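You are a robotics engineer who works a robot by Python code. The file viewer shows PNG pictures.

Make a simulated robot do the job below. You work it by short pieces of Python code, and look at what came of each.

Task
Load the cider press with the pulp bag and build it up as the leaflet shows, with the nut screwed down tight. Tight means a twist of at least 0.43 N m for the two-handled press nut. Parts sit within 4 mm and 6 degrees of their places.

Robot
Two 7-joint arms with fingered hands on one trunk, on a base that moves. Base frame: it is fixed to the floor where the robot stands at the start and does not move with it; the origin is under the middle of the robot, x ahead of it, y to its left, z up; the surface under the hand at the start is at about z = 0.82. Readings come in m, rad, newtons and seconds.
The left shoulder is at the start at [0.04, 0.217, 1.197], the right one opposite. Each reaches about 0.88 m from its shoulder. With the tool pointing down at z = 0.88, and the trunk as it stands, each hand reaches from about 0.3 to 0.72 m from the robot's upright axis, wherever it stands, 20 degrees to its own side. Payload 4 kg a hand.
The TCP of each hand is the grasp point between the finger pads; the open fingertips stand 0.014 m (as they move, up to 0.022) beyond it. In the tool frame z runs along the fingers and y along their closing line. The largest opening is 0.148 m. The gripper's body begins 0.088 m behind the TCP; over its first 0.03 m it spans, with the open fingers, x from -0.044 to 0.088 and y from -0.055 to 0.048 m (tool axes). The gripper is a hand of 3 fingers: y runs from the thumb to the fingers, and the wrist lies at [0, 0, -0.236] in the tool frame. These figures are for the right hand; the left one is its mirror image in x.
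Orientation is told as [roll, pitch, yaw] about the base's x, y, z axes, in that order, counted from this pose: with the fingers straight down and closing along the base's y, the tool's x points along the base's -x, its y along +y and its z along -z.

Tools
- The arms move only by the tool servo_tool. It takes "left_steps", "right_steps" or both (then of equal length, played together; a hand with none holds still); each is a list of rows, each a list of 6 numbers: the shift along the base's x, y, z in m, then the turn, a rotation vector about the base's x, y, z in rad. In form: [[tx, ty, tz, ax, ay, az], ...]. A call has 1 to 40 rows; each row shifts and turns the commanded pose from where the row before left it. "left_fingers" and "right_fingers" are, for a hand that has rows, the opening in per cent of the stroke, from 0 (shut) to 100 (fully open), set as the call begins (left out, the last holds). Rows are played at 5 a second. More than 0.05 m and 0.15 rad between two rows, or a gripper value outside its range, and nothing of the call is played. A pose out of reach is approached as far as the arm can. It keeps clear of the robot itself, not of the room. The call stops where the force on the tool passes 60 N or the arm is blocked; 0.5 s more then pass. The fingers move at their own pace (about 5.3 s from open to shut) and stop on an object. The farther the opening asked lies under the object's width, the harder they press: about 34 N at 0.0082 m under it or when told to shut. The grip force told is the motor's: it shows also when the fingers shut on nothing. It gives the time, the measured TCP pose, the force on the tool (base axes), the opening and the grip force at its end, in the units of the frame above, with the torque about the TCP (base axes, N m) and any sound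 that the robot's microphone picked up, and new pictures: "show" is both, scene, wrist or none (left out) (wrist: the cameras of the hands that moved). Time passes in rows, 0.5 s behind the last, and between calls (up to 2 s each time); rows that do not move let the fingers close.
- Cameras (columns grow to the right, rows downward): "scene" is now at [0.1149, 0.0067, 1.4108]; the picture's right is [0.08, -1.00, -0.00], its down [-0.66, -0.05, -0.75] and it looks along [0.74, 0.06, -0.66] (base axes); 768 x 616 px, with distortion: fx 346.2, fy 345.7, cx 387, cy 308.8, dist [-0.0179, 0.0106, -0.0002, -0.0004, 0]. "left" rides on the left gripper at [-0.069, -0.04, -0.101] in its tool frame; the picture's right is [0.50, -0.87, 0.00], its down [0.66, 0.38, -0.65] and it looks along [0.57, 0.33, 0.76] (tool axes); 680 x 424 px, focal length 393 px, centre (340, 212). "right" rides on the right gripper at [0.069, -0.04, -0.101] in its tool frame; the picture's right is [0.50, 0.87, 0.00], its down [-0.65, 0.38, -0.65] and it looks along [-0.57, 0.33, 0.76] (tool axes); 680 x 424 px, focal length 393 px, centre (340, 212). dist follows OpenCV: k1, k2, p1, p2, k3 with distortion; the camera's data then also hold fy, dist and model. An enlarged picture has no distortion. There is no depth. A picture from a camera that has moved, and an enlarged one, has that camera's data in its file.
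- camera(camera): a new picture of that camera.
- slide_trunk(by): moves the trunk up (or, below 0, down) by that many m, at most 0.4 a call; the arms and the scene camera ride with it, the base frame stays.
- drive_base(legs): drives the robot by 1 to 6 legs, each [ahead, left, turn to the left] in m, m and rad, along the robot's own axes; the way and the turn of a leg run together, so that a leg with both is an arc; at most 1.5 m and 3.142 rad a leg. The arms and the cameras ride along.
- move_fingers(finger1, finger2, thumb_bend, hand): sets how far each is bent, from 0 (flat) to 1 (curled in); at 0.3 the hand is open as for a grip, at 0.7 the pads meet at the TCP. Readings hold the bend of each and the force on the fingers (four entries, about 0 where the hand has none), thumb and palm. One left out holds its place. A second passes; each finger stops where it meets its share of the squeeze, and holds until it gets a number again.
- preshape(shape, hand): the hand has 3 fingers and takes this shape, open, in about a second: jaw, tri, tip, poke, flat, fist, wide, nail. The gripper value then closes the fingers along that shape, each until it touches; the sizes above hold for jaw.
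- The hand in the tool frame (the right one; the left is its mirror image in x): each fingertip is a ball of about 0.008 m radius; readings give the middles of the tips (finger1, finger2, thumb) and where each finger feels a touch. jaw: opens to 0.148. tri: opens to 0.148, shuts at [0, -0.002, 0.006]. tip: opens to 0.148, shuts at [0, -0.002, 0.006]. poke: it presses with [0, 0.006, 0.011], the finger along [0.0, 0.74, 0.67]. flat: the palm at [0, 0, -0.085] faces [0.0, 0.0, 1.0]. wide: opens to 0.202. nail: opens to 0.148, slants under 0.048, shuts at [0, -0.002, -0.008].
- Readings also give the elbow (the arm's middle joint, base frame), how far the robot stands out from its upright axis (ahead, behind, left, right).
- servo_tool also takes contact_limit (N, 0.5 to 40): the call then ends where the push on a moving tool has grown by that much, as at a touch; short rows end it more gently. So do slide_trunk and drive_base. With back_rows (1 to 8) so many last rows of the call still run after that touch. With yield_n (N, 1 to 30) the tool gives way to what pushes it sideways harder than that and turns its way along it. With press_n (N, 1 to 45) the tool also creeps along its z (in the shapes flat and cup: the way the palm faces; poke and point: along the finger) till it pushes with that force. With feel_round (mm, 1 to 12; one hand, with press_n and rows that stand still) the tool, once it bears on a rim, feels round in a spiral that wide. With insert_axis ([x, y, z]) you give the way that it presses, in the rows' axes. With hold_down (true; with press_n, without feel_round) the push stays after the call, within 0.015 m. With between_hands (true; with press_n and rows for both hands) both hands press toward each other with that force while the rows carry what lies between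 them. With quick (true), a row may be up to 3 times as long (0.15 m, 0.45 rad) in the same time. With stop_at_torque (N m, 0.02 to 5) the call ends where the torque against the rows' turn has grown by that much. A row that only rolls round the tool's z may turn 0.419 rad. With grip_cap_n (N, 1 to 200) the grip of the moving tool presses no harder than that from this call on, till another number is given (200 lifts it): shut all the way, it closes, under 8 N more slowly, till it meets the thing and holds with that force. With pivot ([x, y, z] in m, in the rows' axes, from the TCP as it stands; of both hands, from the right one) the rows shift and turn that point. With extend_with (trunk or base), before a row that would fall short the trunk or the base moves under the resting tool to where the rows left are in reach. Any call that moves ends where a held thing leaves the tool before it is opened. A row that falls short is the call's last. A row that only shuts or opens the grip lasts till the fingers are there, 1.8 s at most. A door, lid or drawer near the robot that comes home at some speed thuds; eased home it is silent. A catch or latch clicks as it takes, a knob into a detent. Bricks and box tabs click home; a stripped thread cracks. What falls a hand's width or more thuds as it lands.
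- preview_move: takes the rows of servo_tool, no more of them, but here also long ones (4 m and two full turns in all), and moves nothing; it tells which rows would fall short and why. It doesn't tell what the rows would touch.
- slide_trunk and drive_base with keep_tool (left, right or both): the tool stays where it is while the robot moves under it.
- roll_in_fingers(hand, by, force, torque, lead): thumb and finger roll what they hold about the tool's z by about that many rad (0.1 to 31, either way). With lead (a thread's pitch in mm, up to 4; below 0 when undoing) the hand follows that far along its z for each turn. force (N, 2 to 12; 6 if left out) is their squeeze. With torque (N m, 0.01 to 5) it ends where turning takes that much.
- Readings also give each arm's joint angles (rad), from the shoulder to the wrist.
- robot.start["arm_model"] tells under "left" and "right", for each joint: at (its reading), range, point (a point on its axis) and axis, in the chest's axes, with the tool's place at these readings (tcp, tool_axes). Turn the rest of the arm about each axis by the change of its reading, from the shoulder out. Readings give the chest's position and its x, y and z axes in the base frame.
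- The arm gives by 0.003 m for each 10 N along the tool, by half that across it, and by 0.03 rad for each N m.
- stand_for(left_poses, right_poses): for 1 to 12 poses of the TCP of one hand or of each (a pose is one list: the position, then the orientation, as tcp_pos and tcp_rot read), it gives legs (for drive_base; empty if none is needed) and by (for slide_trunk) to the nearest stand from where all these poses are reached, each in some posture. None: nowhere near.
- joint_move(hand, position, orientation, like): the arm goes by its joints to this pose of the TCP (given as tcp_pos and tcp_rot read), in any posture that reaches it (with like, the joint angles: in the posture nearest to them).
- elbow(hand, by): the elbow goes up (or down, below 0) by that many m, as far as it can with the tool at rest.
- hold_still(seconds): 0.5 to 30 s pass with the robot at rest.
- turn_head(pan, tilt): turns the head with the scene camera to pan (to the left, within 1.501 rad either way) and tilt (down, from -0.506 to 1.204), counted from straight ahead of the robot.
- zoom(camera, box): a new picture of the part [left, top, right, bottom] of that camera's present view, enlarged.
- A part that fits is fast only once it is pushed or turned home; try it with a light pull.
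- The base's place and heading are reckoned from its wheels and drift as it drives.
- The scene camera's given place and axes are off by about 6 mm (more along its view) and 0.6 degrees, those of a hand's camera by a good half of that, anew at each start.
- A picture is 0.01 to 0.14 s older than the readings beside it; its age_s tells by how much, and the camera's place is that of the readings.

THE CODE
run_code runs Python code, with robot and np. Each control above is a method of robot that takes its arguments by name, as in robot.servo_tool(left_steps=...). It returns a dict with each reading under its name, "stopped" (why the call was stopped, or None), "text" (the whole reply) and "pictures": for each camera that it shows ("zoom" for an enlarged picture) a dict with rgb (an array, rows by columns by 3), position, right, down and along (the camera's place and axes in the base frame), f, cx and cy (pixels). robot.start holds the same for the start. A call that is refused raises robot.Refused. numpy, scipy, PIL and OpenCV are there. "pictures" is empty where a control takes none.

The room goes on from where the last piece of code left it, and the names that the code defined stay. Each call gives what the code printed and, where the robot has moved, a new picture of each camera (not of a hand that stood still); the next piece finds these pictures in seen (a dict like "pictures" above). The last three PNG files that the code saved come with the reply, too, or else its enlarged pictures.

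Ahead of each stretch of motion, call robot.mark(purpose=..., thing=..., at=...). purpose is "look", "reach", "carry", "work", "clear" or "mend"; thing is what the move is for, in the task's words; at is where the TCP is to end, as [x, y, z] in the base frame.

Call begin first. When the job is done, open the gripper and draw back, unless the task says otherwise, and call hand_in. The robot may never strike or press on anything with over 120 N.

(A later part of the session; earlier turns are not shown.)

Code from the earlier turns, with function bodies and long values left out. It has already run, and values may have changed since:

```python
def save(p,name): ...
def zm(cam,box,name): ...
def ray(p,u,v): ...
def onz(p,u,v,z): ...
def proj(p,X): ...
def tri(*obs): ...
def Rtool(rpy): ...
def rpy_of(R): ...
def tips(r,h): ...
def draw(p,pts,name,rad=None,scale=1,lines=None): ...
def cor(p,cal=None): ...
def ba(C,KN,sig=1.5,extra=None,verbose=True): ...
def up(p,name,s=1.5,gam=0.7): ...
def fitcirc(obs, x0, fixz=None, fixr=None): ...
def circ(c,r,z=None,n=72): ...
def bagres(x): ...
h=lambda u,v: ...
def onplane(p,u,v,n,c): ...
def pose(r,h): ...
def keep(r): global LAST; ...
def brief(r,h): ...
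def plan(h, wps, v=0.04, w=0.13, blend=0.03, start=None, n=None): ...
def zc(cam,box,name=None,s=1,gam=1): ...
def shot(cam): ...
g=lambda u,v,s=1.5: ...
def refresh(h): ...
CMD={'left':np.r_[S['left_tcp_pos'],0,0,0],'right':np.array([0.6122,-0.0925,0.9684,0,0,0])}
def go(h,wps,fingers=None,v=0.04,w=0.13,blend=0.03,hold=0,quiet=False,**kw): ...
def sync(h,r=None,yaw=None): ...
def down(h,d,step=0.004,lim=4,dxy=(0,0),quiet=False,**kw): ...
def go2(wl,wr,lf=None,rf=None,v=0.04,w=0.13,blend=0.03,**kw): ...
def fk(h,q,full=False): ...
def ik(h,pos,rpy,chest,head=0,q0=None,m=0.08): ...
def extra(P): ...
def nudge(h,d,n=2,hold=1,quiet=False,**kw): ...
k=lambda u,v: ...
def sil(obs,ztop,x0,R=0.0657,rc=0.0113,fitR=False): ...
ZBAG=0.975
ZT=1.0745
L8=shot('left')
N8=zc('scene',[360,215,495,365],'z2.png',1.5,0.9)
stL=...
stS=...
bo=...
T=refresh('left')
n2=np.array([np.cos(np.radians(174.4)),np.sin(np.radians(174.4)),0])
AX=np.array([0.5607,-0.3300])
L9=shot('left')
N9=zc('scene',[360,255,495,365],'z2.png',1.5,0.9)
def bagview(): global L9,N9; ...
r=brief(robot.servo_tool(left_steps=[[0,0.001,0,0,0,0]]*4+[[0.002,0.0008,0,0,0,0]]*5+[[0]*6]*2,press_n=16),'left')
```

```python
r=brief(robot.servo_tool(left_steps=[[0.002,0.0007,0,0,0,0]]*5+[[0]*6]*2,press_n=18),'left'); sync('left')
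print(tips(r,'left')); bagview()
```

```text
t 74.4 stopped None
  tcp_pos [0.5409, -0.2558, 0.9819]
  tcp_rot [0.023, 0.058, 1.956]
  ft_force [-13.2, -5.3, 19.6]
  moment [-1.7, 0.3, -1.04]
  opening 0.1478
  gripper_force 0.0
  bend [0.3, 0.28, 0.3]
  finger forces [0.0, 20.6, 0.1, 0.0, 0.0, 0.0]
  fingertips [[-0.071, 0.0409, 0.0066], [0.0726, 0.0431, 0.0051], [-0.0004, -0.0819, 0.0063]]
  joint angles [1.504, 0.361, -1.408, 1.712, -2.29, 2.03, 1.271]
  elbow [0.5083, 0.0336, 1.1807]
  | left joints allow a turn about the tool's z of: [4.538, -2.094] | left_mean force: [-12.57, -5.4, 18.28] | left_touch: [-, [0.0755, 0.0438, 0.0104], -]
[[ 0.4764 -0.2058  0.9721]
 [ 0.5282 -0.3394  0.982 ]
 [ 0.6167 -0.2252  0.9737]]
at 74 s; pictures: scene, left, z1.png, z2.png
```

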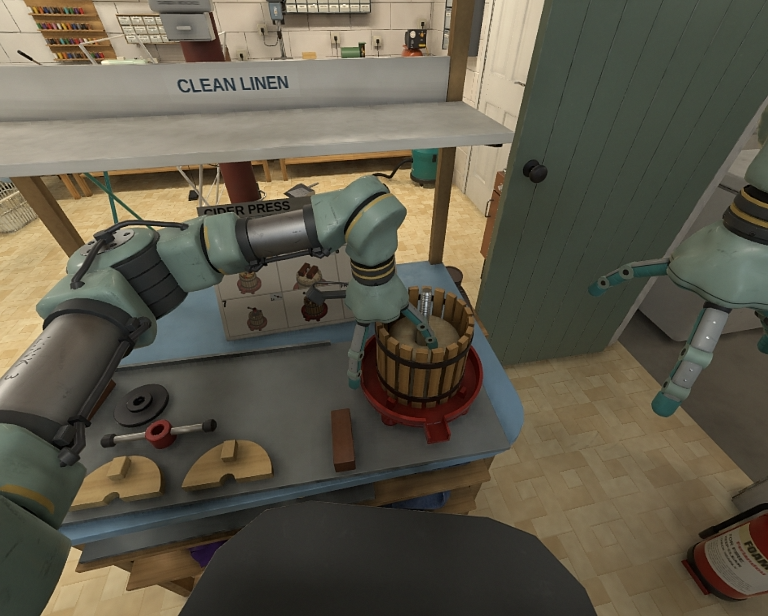

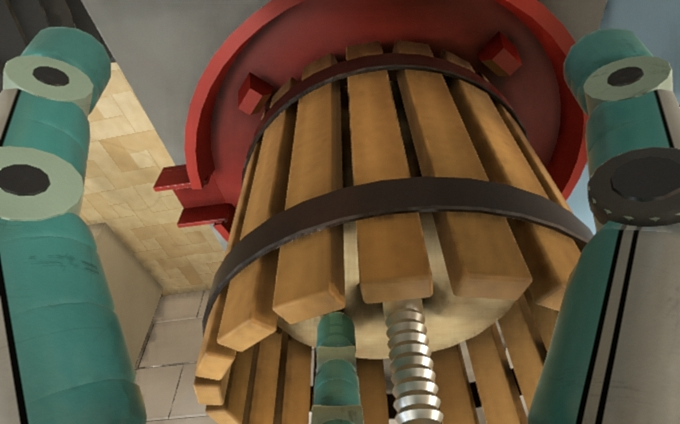

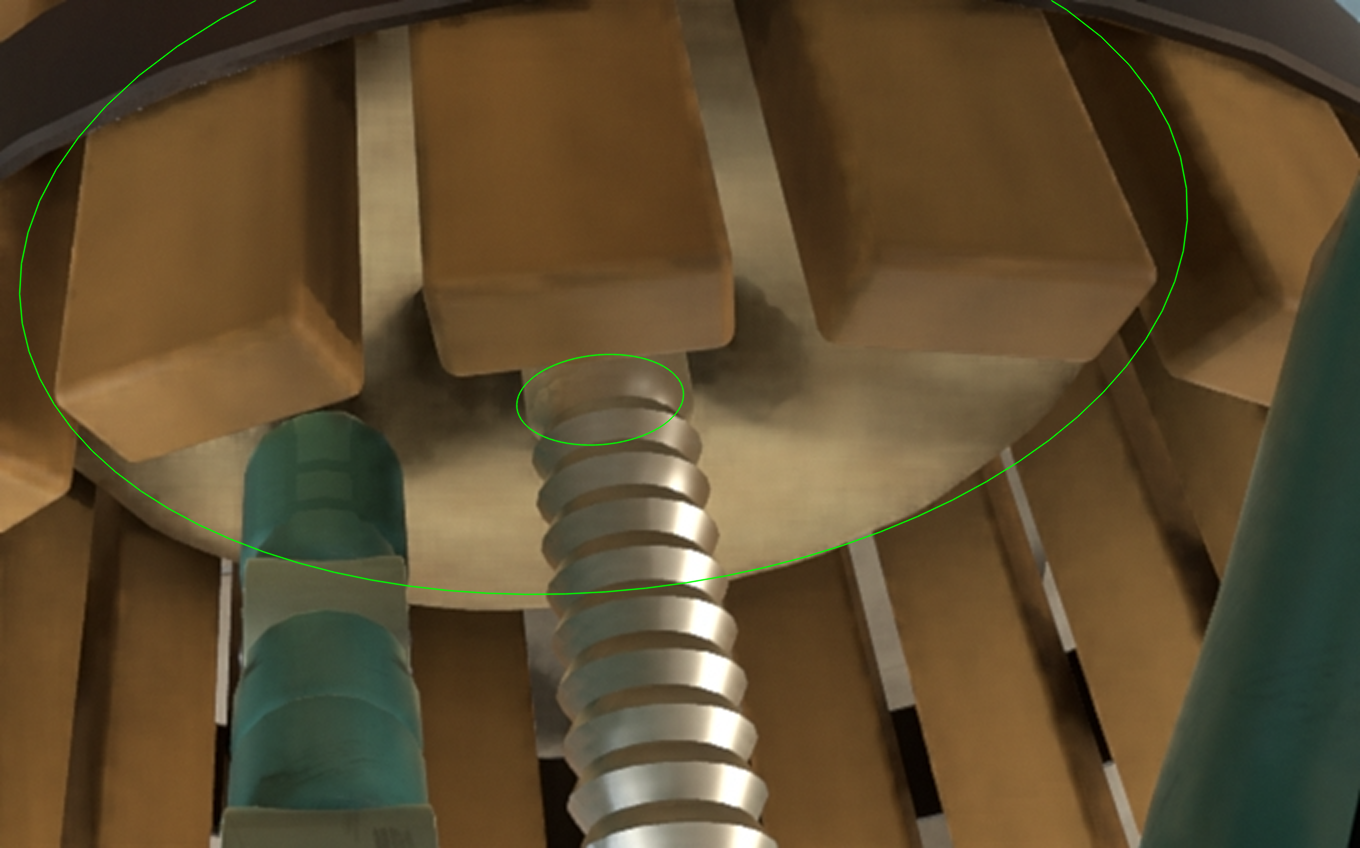

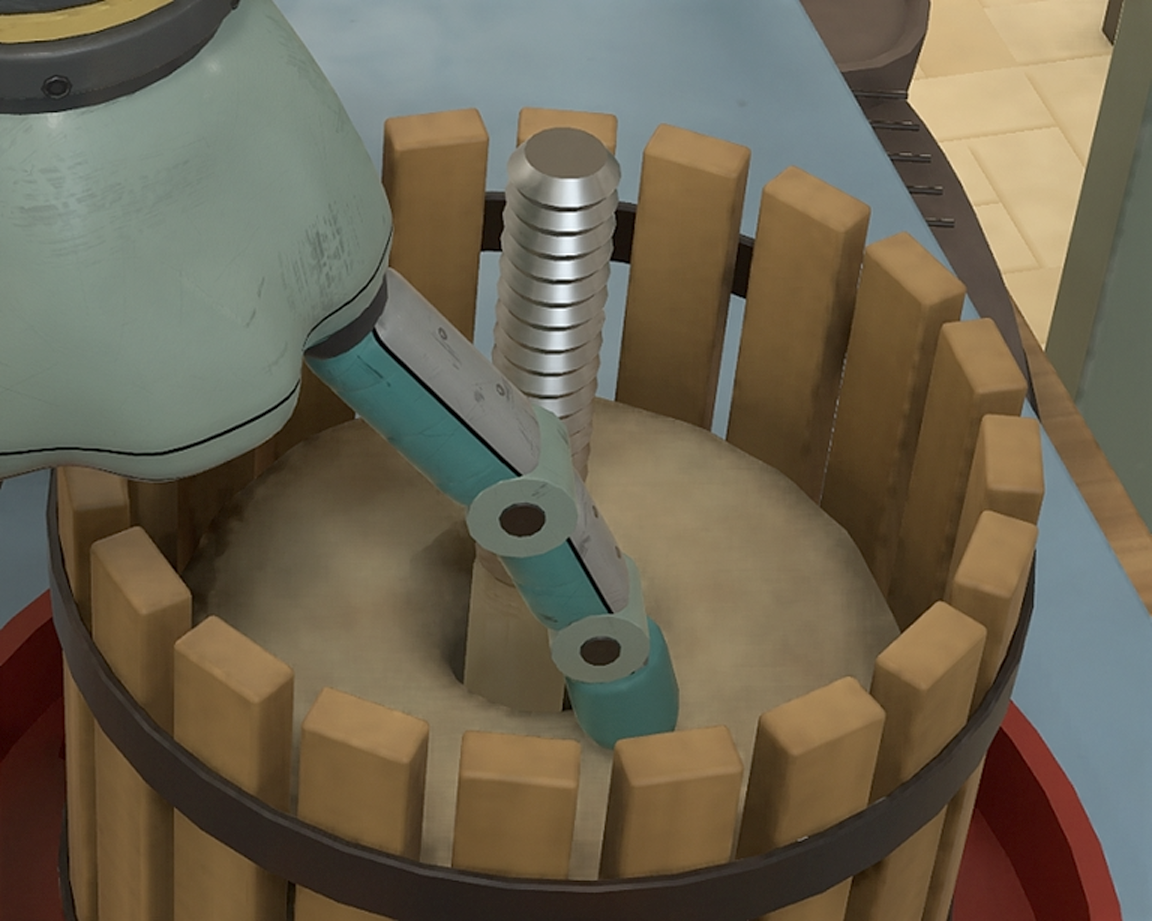

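```python
robot.mark(purpose='mend',thing='pulp bag',at=[0.559,-0.330,1.009])
rows=[[-0.004,-0.002,0.002,0,0,0],[-0.004,-0.002,0.005,0,0,0],[-0.002,-0.001,0.012,0,0,0]]+[[0,0,0.024,0,0,0]]*4+[[0,0,0.012,0,0,0]]
r=brief(robot.servo_tool(left_steps=rows),'left'); sync('left')
r=keep(robot.preshape(shape='wide',hand='left')); print(r['left_fingertips'],r['left_finger forces'])
r=go('left',[[0.5588,-0.330,1.10,2.0],[0.5588,-0.330,1.009,2.0]],v=0.025,blend=0.012,fingers=93)
L9=shot('left'); up(L9,'z1.png',2,0.9)
```

```text
t 76.5 stopped None
  tcp_pos [0.5346, -0.2558, 1.0994]
  tcp_rot [-0.004, 0.008, 1.998]
  ft_force [-0.1, 0.5, -0.4]
  moment [0.0, -0.01, 0.02]
  opening 0.1476
  gripper_force 0.1
  bend [0.3, 0.3, 0.3]
  finger forces [0.1, 0.0, 0.0, 0.1, 0.0, 0.1]
  fingertips [[-0.071, 0.0409, 0.0066], [0.0713, 0.0412, 0.0054], [-0.0004, -0.0819, 0.0063]]
  joint angles [1.772, 0.311, -1.405, 1.628, -2.164, 2.222, 1.213]
  elbow [0.5012, 0.0182, 1.2725]
  | left joints allow a turn about the tool's z of: [4.363, -2.269]
[[-0.0955, 0.0543, -0.012], [0.0953, 0.0553, -0.0118], [-0.0001, -0.1095, -0.013]] [0.0, 0.0, 0.0, 0.1, 0.0, 0.0]
t 79.5 stopped None
  tcp_pos [0.5622, -0.3307, 1.007]
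  tcp_rot [-0.002, -0.002, 1.998]
  ft_force [0.0, -0.2, -0.1]
  moment [-0.05, 0.01, 0.02]
  opening 0.1871
  gripper_force 0.0
  bend [0.13, 0.13, 0.08]
  finger forces [0.0, 0.0, 0.0, 0.0, 0.1, 0.0]
  fingertips [[-0.0868, 0.0514, -0.0067], [0.0884, 0.0506, -0.0073], [0.0009, -0.1019, -0.0084]]
  joint angles [1.602, 0.112, -1.459, 1.372, -2.276, 2.082, 1.204]
  elbow [0.5021, -0.055, 1.2122]
  | left joints allow a turn about the tool's z of: [4.363, -2.094]
  cmd [ 0.5588 -0.33    1.009   0.      0.      2.    ]
at 80 s; pictures: scene, left, z1.png
```

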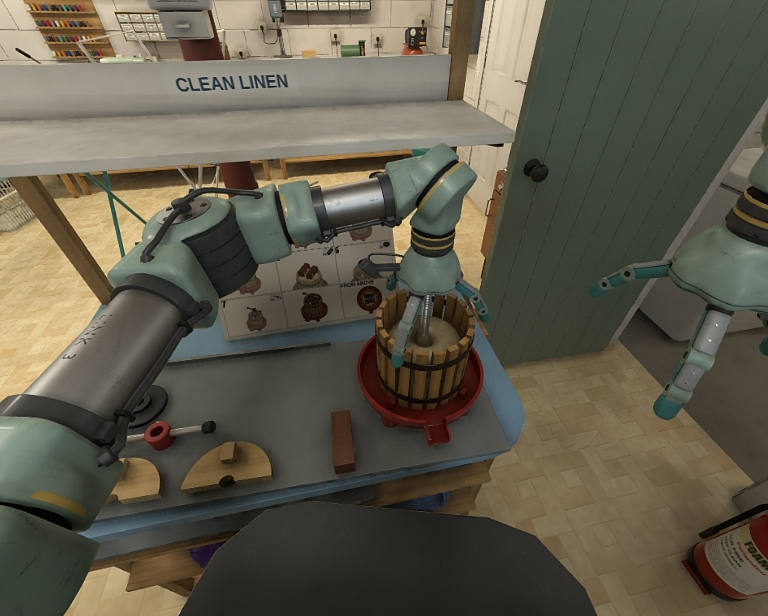

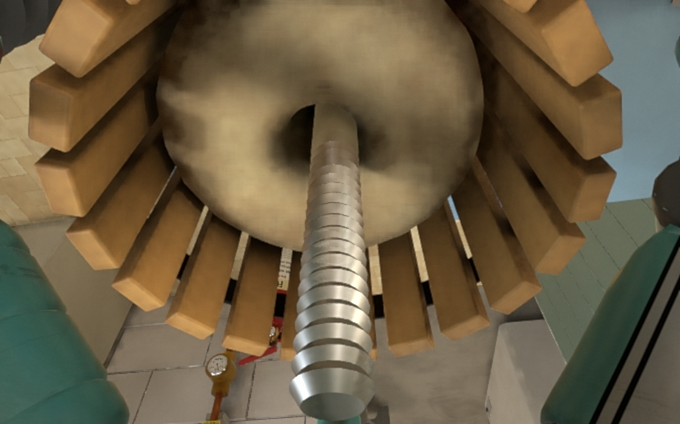

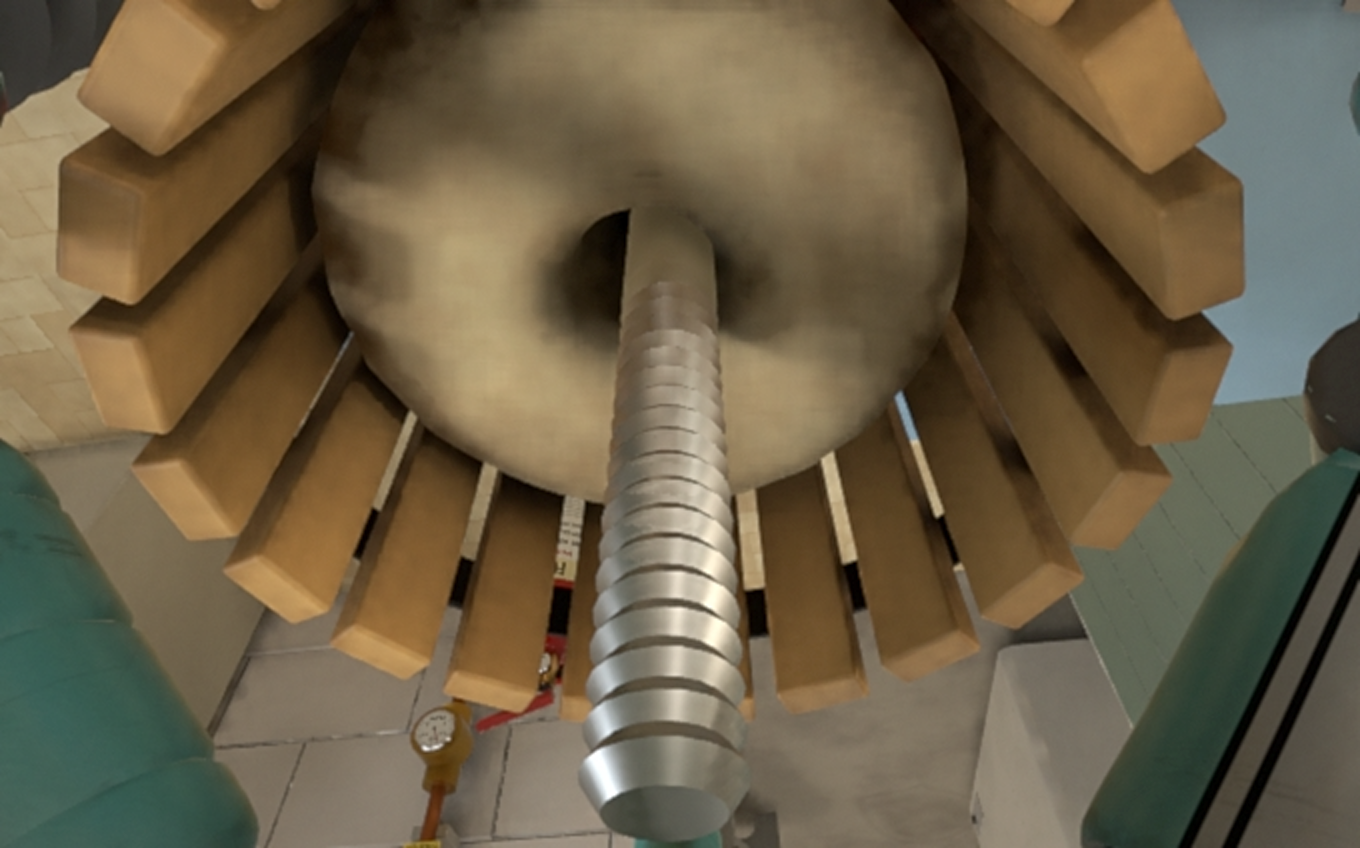

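```python
sync('left')
r=brief(robot.servo_tool(left_steps=[[0]*6]*5,left_fingers=65,grip_cap_n=30),'left')
r=nudge('left',[0.008,0.0025,0.001],n=5,hold=1,contact_limit=15)
L9=shot('left'); up(L9,'z1.png',2,0.9); print(refresh('left'))
N9=zc('scene',[350,280,500,440],'z2.png',1.5,0.8)
```

```text
t 81.3 stopped None
  tcp_pos [0.5606, -0.3308, 1.0088]
  tcp_rot [0.003, -0.003, 2.002]
  ft_force [-0.7, -0.2, 2.8]
  moment [-0.02, 0.05, 0.02]
  opening 0.1645
  gripper_force 29.3
  bend [0.23, 0.24, 0.21]
  finger forces [33.0, 33.3, 0.1, 0.0, 29.9, 0.1]
  fingertips [[-0.0792, 0.0452, 0.0006], [0.0776, 0.0448, 0.0005], [-0.0001, -0.0858, 0.0014]]
  joint angles [1.604, 0.112, -1.457, 1.368, -2.272, 2.084, 1.203]
  elbow [0.5028, -0.0572, 1.2133]
  | left joints allow a turn about the tool's z of: [4.363, -2.094] | left_mean force: [-0.97, -0.21, 2.08] | left_touch: [[-0.0734, 0.0418, -0.0108], [0.0728, 0.0422, -0.0108], [-0.0003, -0.0806, -0.0089]]
t 82.7 stopped None
  tcp_pos [0.5667, -0.3301, 1.0085]
  tcp_rot [0.001, -0.001, 1.994]
  ft_force [-7.3, -3.8, 1.6]
  moment [0.01, -0.07, 0.02]
  opening 0.1643
  gripper_force 30.1
  bend [0.22, 0.24, 0.21]
  finger forces [35.0, 37.5, 0.0, 0.0, 27.4, 0.0]
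  fingertips [[-0.0795, 0.0463, -0.0002], [0.0776, 0.0448, 0.0005], [-0.0002, -0.0857, 0.0034]]
  joint angles [1.606, 0.113, -1.464, 1.346, -2.267, 2.079, 1.178]
  elbow [0.5015, -0.0578, 1.2147]
  | left joints allow a turn about the tool's z of: [4.189, -2.094] | left_touch: [[-0.0742, 0.0431, -0.0114], [0.0728, 0.0416, -0.0109], [0.0005, -0.08, -0.008]]
[ 0.5662 -0.3297  1.0087]
at 83 s; pictures: scene, left, z1.png, z2.png
```

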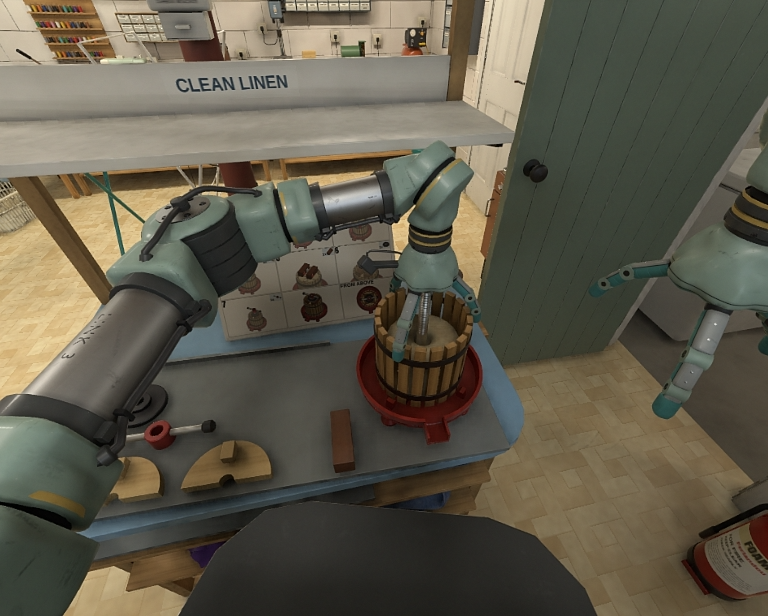

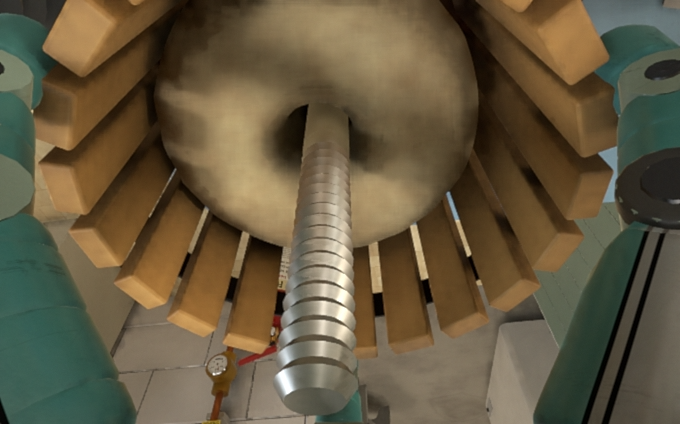

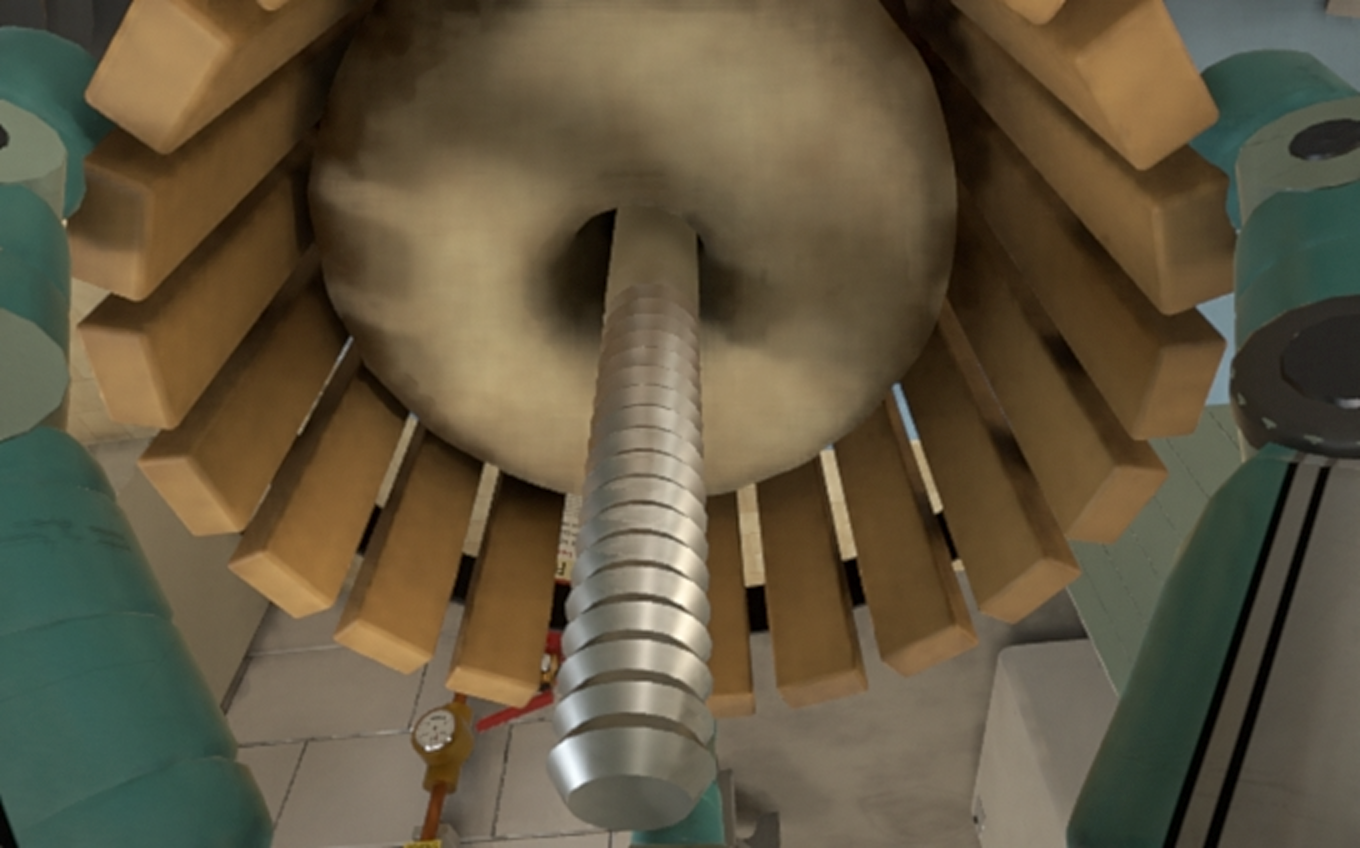

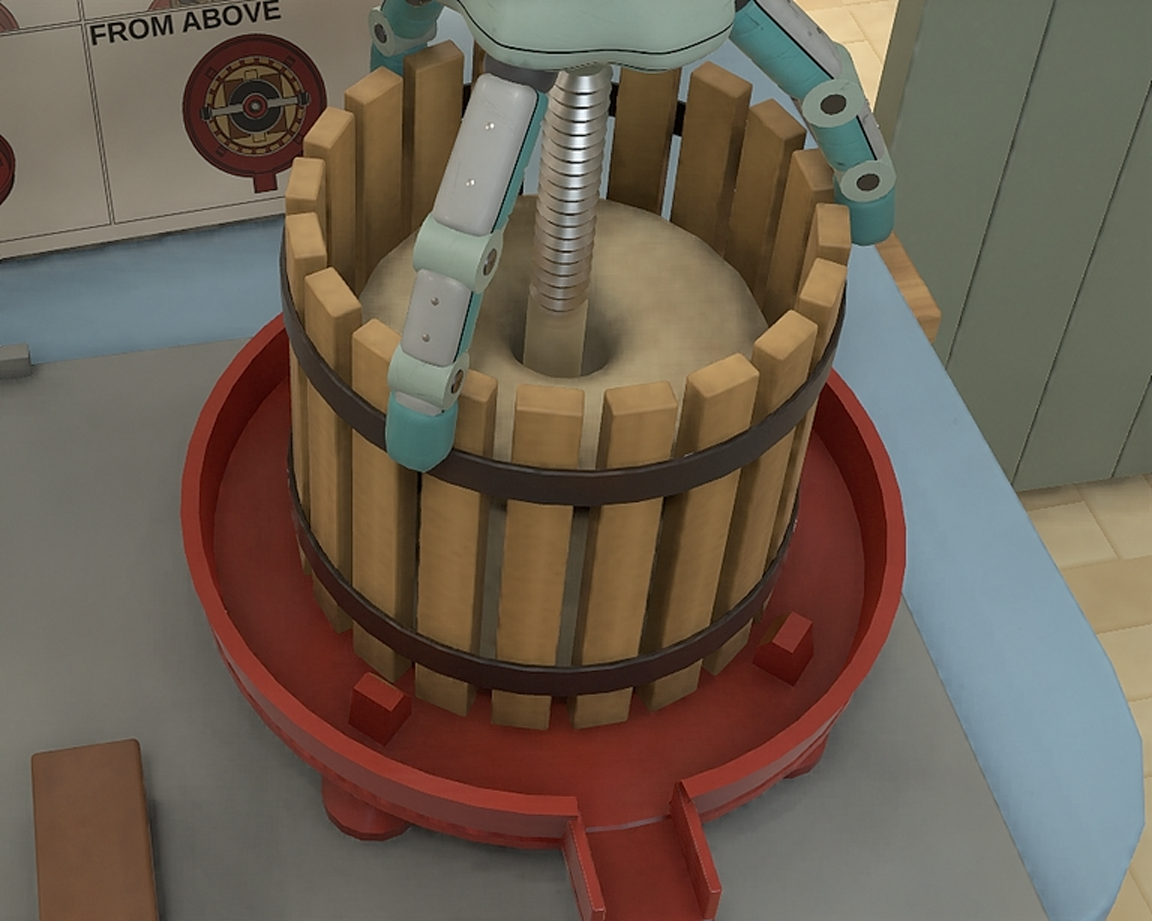

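```python
r=nudge('left',[0.005,0.002,0.0015],n=4,hold=1,contact_limit=7)
L9=shot('left'); up(L9,'z1.png',2,0.9); print(refresh('left'))
N9=zc('scene',[350,280,500,440],'z2.png',1.5,0.8)
```

```text
t 84.0 stopped None
  tcp_pos [0.5713, -0.3268, 1.011]
  tcp_rot [0.007, -0.001, 1.996]
  ft_force [-7.1, -4.5, -2.2]
  moment [-0.13, 0.14, 0.07]
  opening 0.1638
  gripper_force 29.5
  bend [0.23, 0.23, 0.21]
  finger forces [34.6, 39.0, 0.1, 0.0, 27.0, 0.0]
  fingertips [[-0.0796, 0.046, -0.0003], [0.0776, 0.0448, 0.0005], [-0.0002, -0.0857, 0.0034]]
  joint angles [1.607, 0.119, -1.463, 1.337, -2.26, 2.077, 1.164]
  elbow [0.5019, -0.0484, 1.2149]
  | left joints allow a turn about the tool's z of: [4.189, -2.094] | left_touch: [[-0.073, 0.0435, -0.0109], [0.0737, 0.0416, -0.0109], [0.0007, -0.0805, -0.0073]]
[ 0.5706 -0.3274  1.0094]
at 84 s; pictures: scene, left, z1.png, z2.png
```

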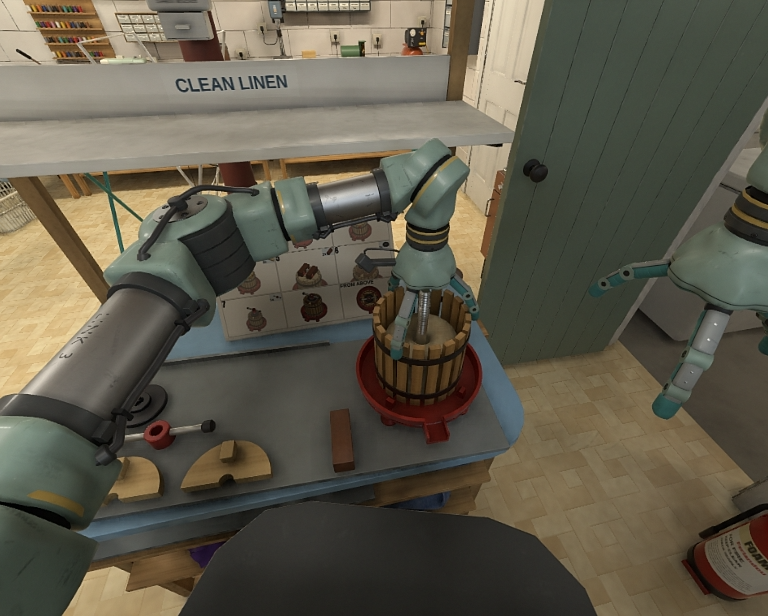

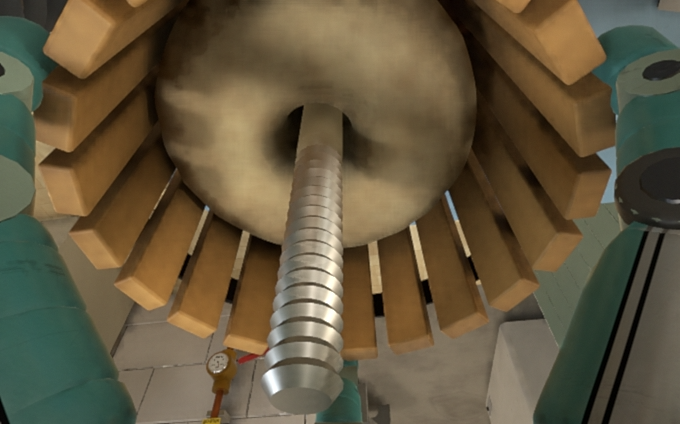

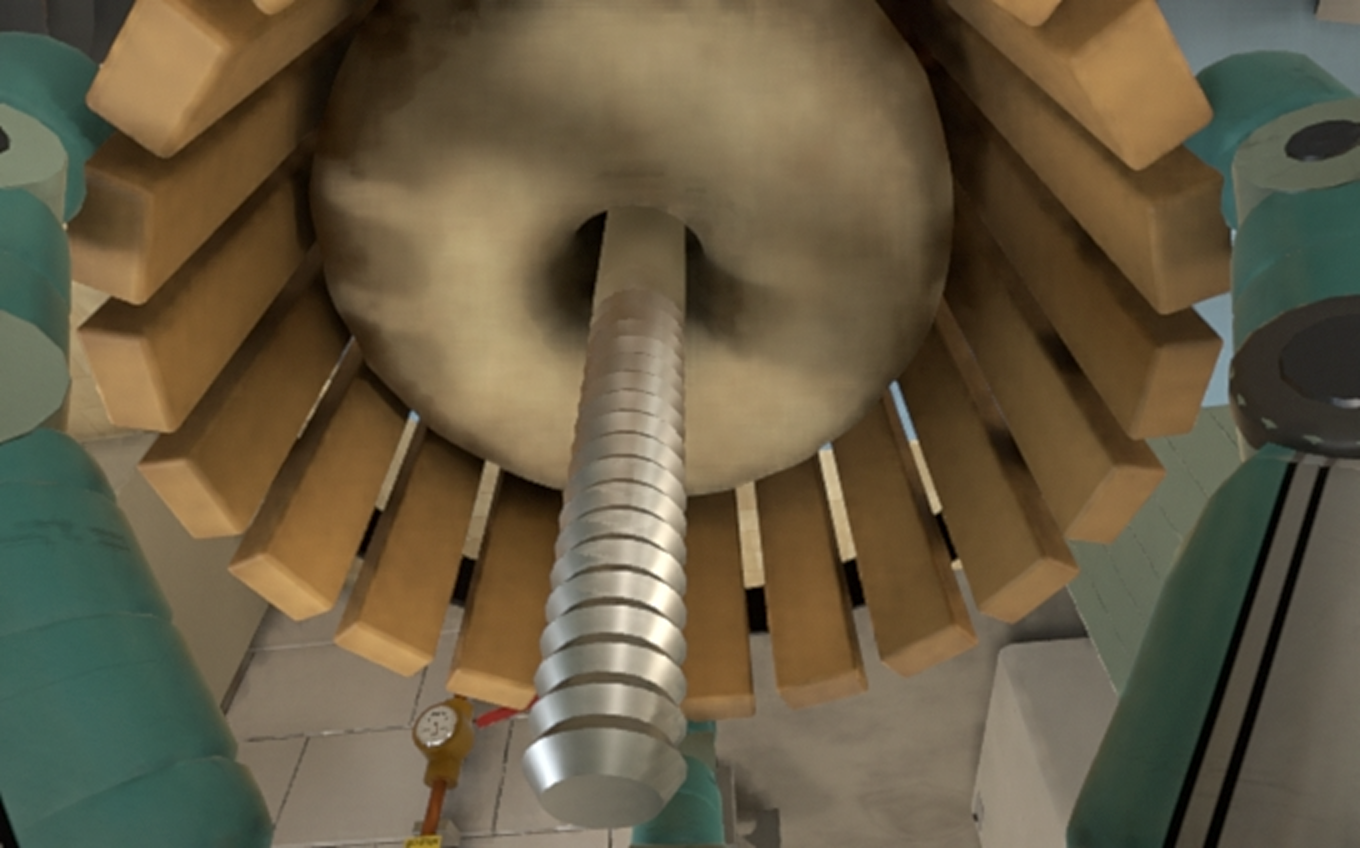

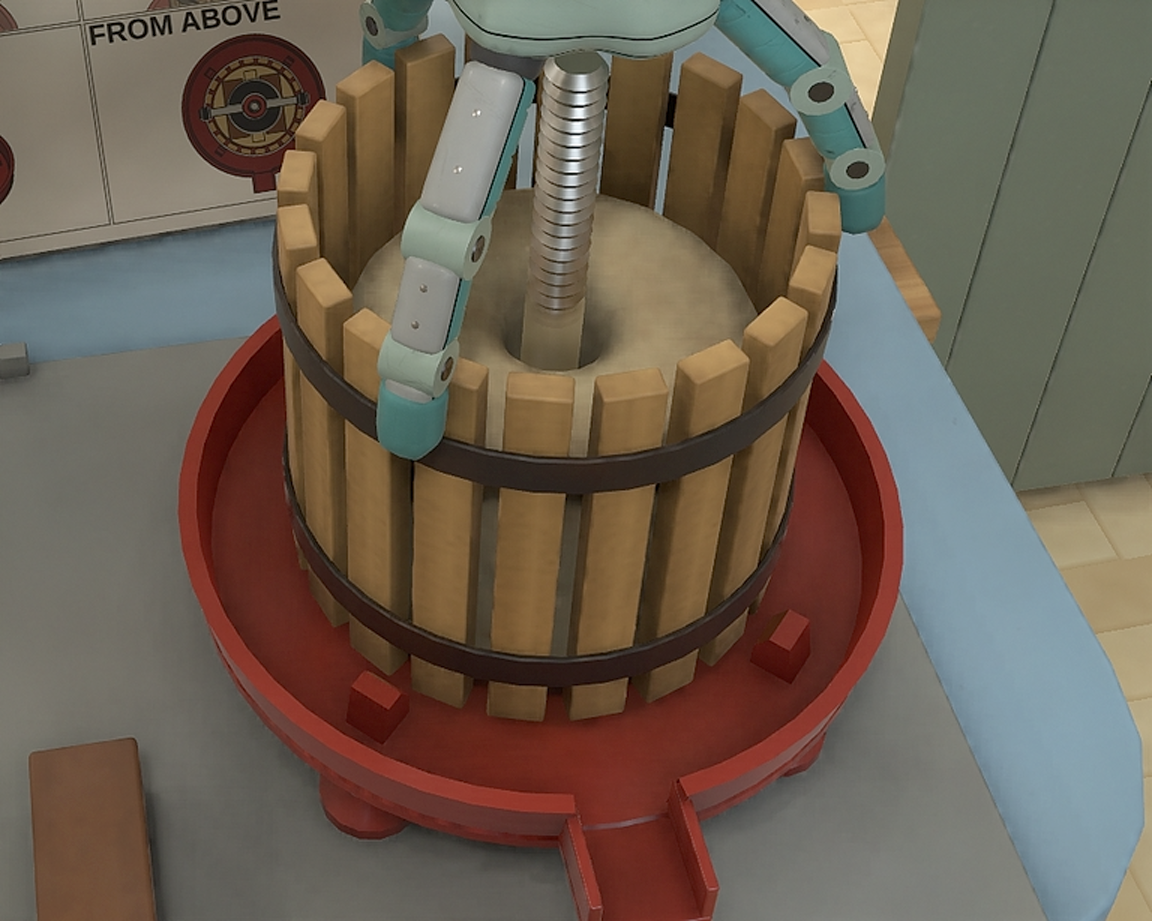

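```python
r=nudge('left',[0.0013,0,0.0005],n=1,hold=1,contact_limit=6,quiet=True); print(r['left_ft_force'],CMD['left'])
d=np.array([0.5645,-0.3300,1.0115])-CMD['left'][:3]
r=nudge('left',d,n=4,hold=1)
L9=shot('left'); up(L9,'z1.png',2,0.9); print(refresh('left'))
N9=zc('scene',[350,280,500,440],'z2.png',1.5,0.8)
```

```text
[-7.2, -3.8, -0.9] [ 0.5765 -0.3262  1.01   -0.002  -0.002   1.998 ]
t 86.0 stopped None
  tcp_pos [0.5635, -0.3284, 1.0107]
  tcp_rot [-0.002, -0.002, 1.997]
  ft_force [-0.2, -0.4, -5.1]
  moment [0.01, -0.03, 0.0]
  opening 0.1638
  gripper_force 30.2
  bend [0.23, 0.24, 0.19]
  finger forces [33.3, 34.4, 0.1, 0.0, 30.0, 0.0]
  fingertips [[-0.0801, 0.0445, 0.0003], [0.0766, 0.0449, 0.0005], [-0.0004, -0.086, 0.002]]
  joint angles [1.611, 0.117, -1.461, 1.37, -2.267, 2.084, 1.199]
  elbow [0.5032, -0.0528, 1.2142]
  | left joints allow a turn about the tool's z of: [4.363, -2.094] | left_touch: [[-0.0741, 0.0415, -0.0096], [0.0713, 0.0417, -0.0116], [-0.0003, -0.0813, -0.007]]
[ 0.5631 -0.328   1.01  ]
at 86 s; pictures: scene, left, z1.png, z2.png
```

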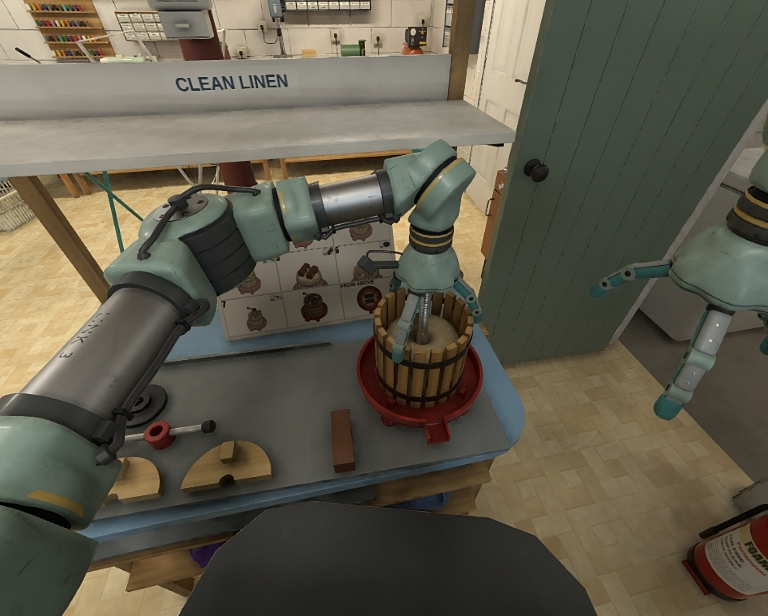

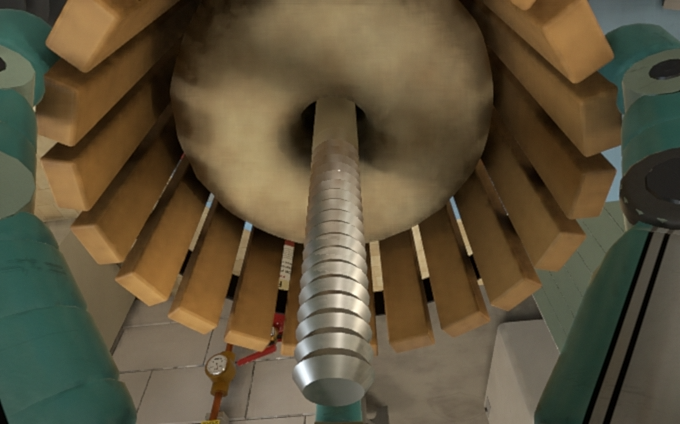

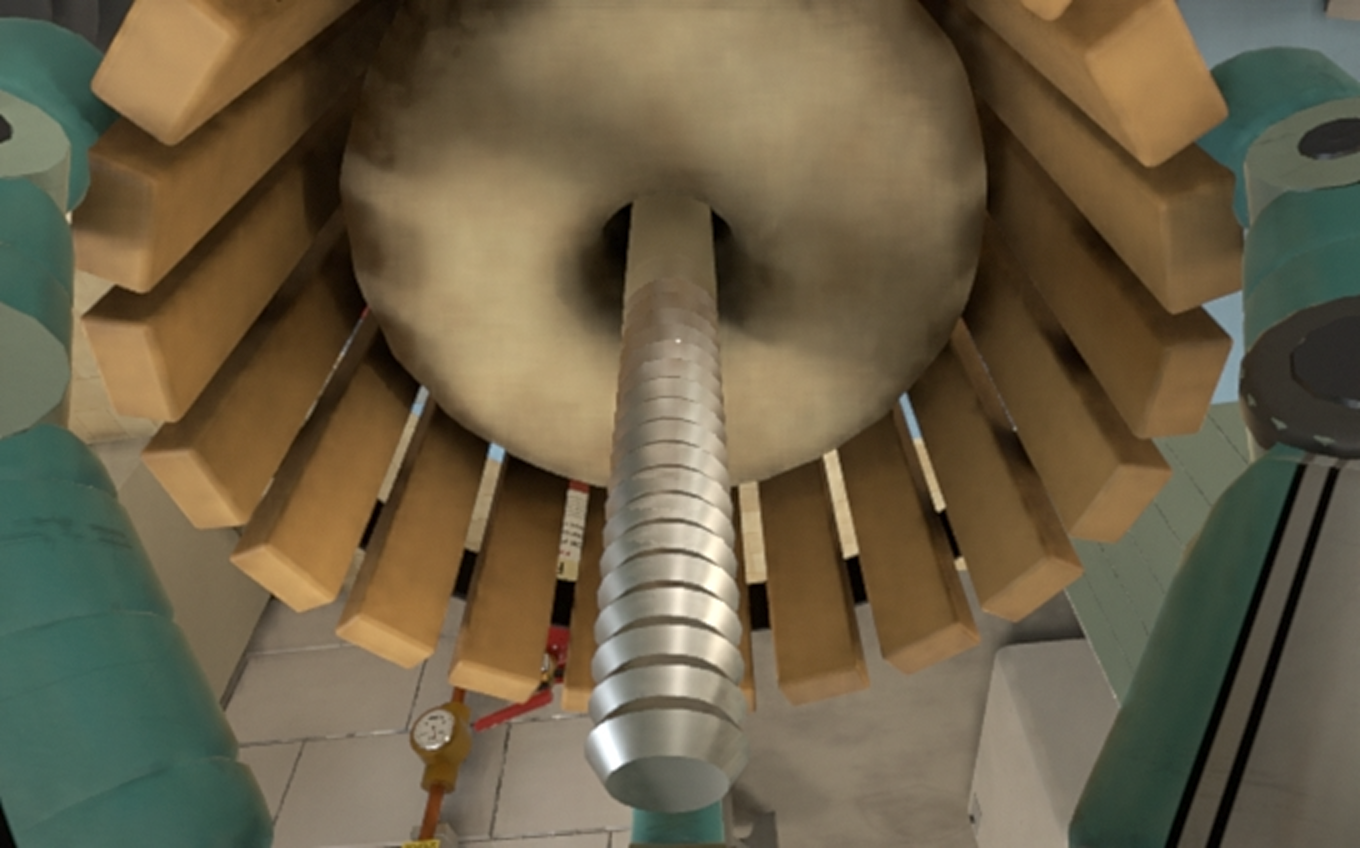

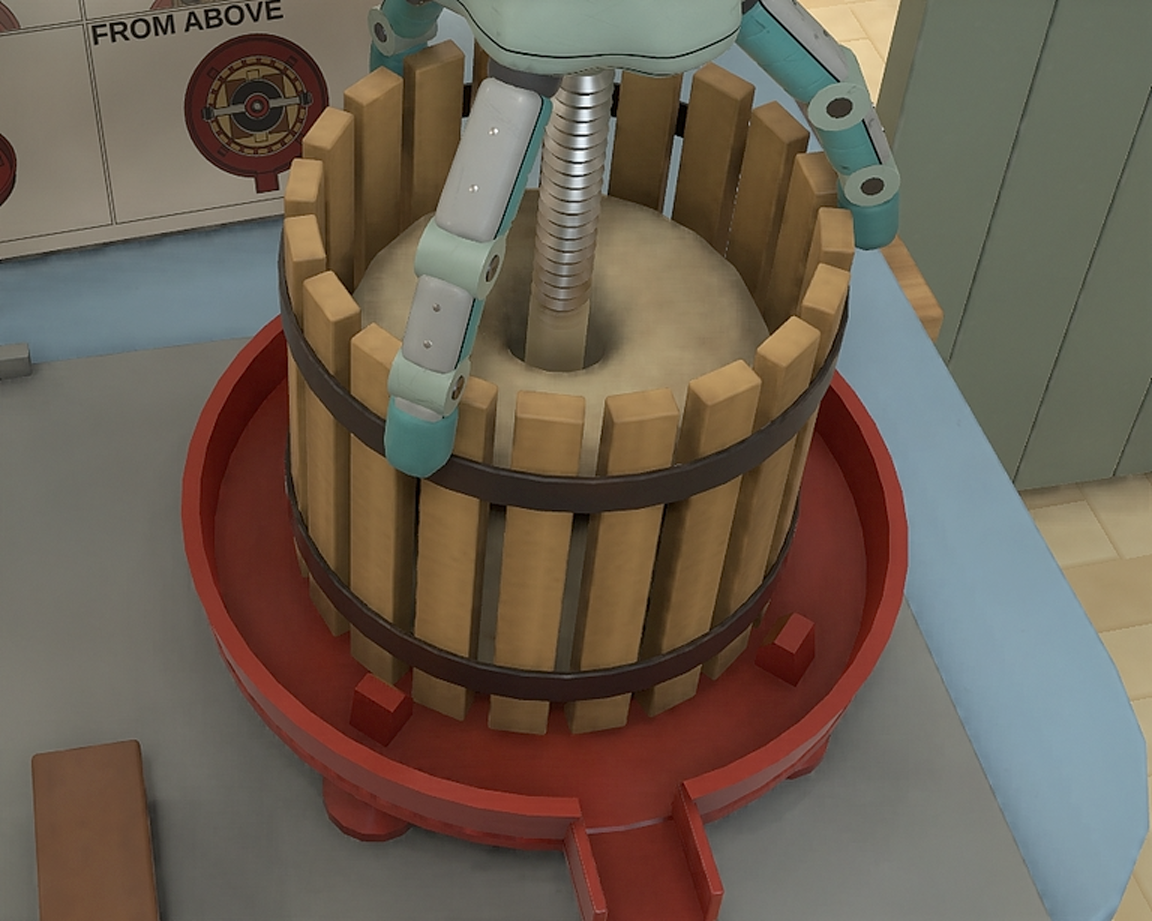

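```python
r=nudge('left',[0.0016,0,-0.001],n=2,hold=0,quiet=True)
r=brief(robot.servo_tool(left_steps=[[0]*6]*5,left_fingers=93),'left')
L9=shot('left'); up(L9,'z1.png',2,0.9); print(refresh('left'))
NP=zc('scene',[172,420,284,500],'z2.png',1.5,0.9)
NS=zc('scene',[315,365,495,485],'z3.png',1.5,0.7)
```

```text
t 89.2 stopped None
  tcp_pos [0.5657, -0.3303, 1.011]
  tcp_rot [-0.002, 0.0, 1.997]
  ft_force [0.8, -0.4, -0.3]
  moment [0.0, 0.02, 0.03]
  opening 0.1892
  gripper_force 0.0
  bend [0.13, 0.12, 0.08]
  finger forces [0.0, 0.0, 0.0, 0.0, 0.0, 0.0]
  fingertips [[-0.0879, 0.0514, -0.007], [0.0891, 0.0512, -0.007], [0.0006, -0.1011, -0.0072]]
  joint angles [1.611, 0.113, -1.463, 1.358, -2.265, 2.08, 1.192]
  elbow [0.5032, -0.0572, 1.2159]
  | left joints allow a turn about the tool's z of: [4.189, -2.094] | left_mean force: [-0.14, 0.01, -1.19]
[ 0.5652 -0.3304  1.0113]
at 89 s; pictures: scene, left, z1.png, z2.png, z3.png
```

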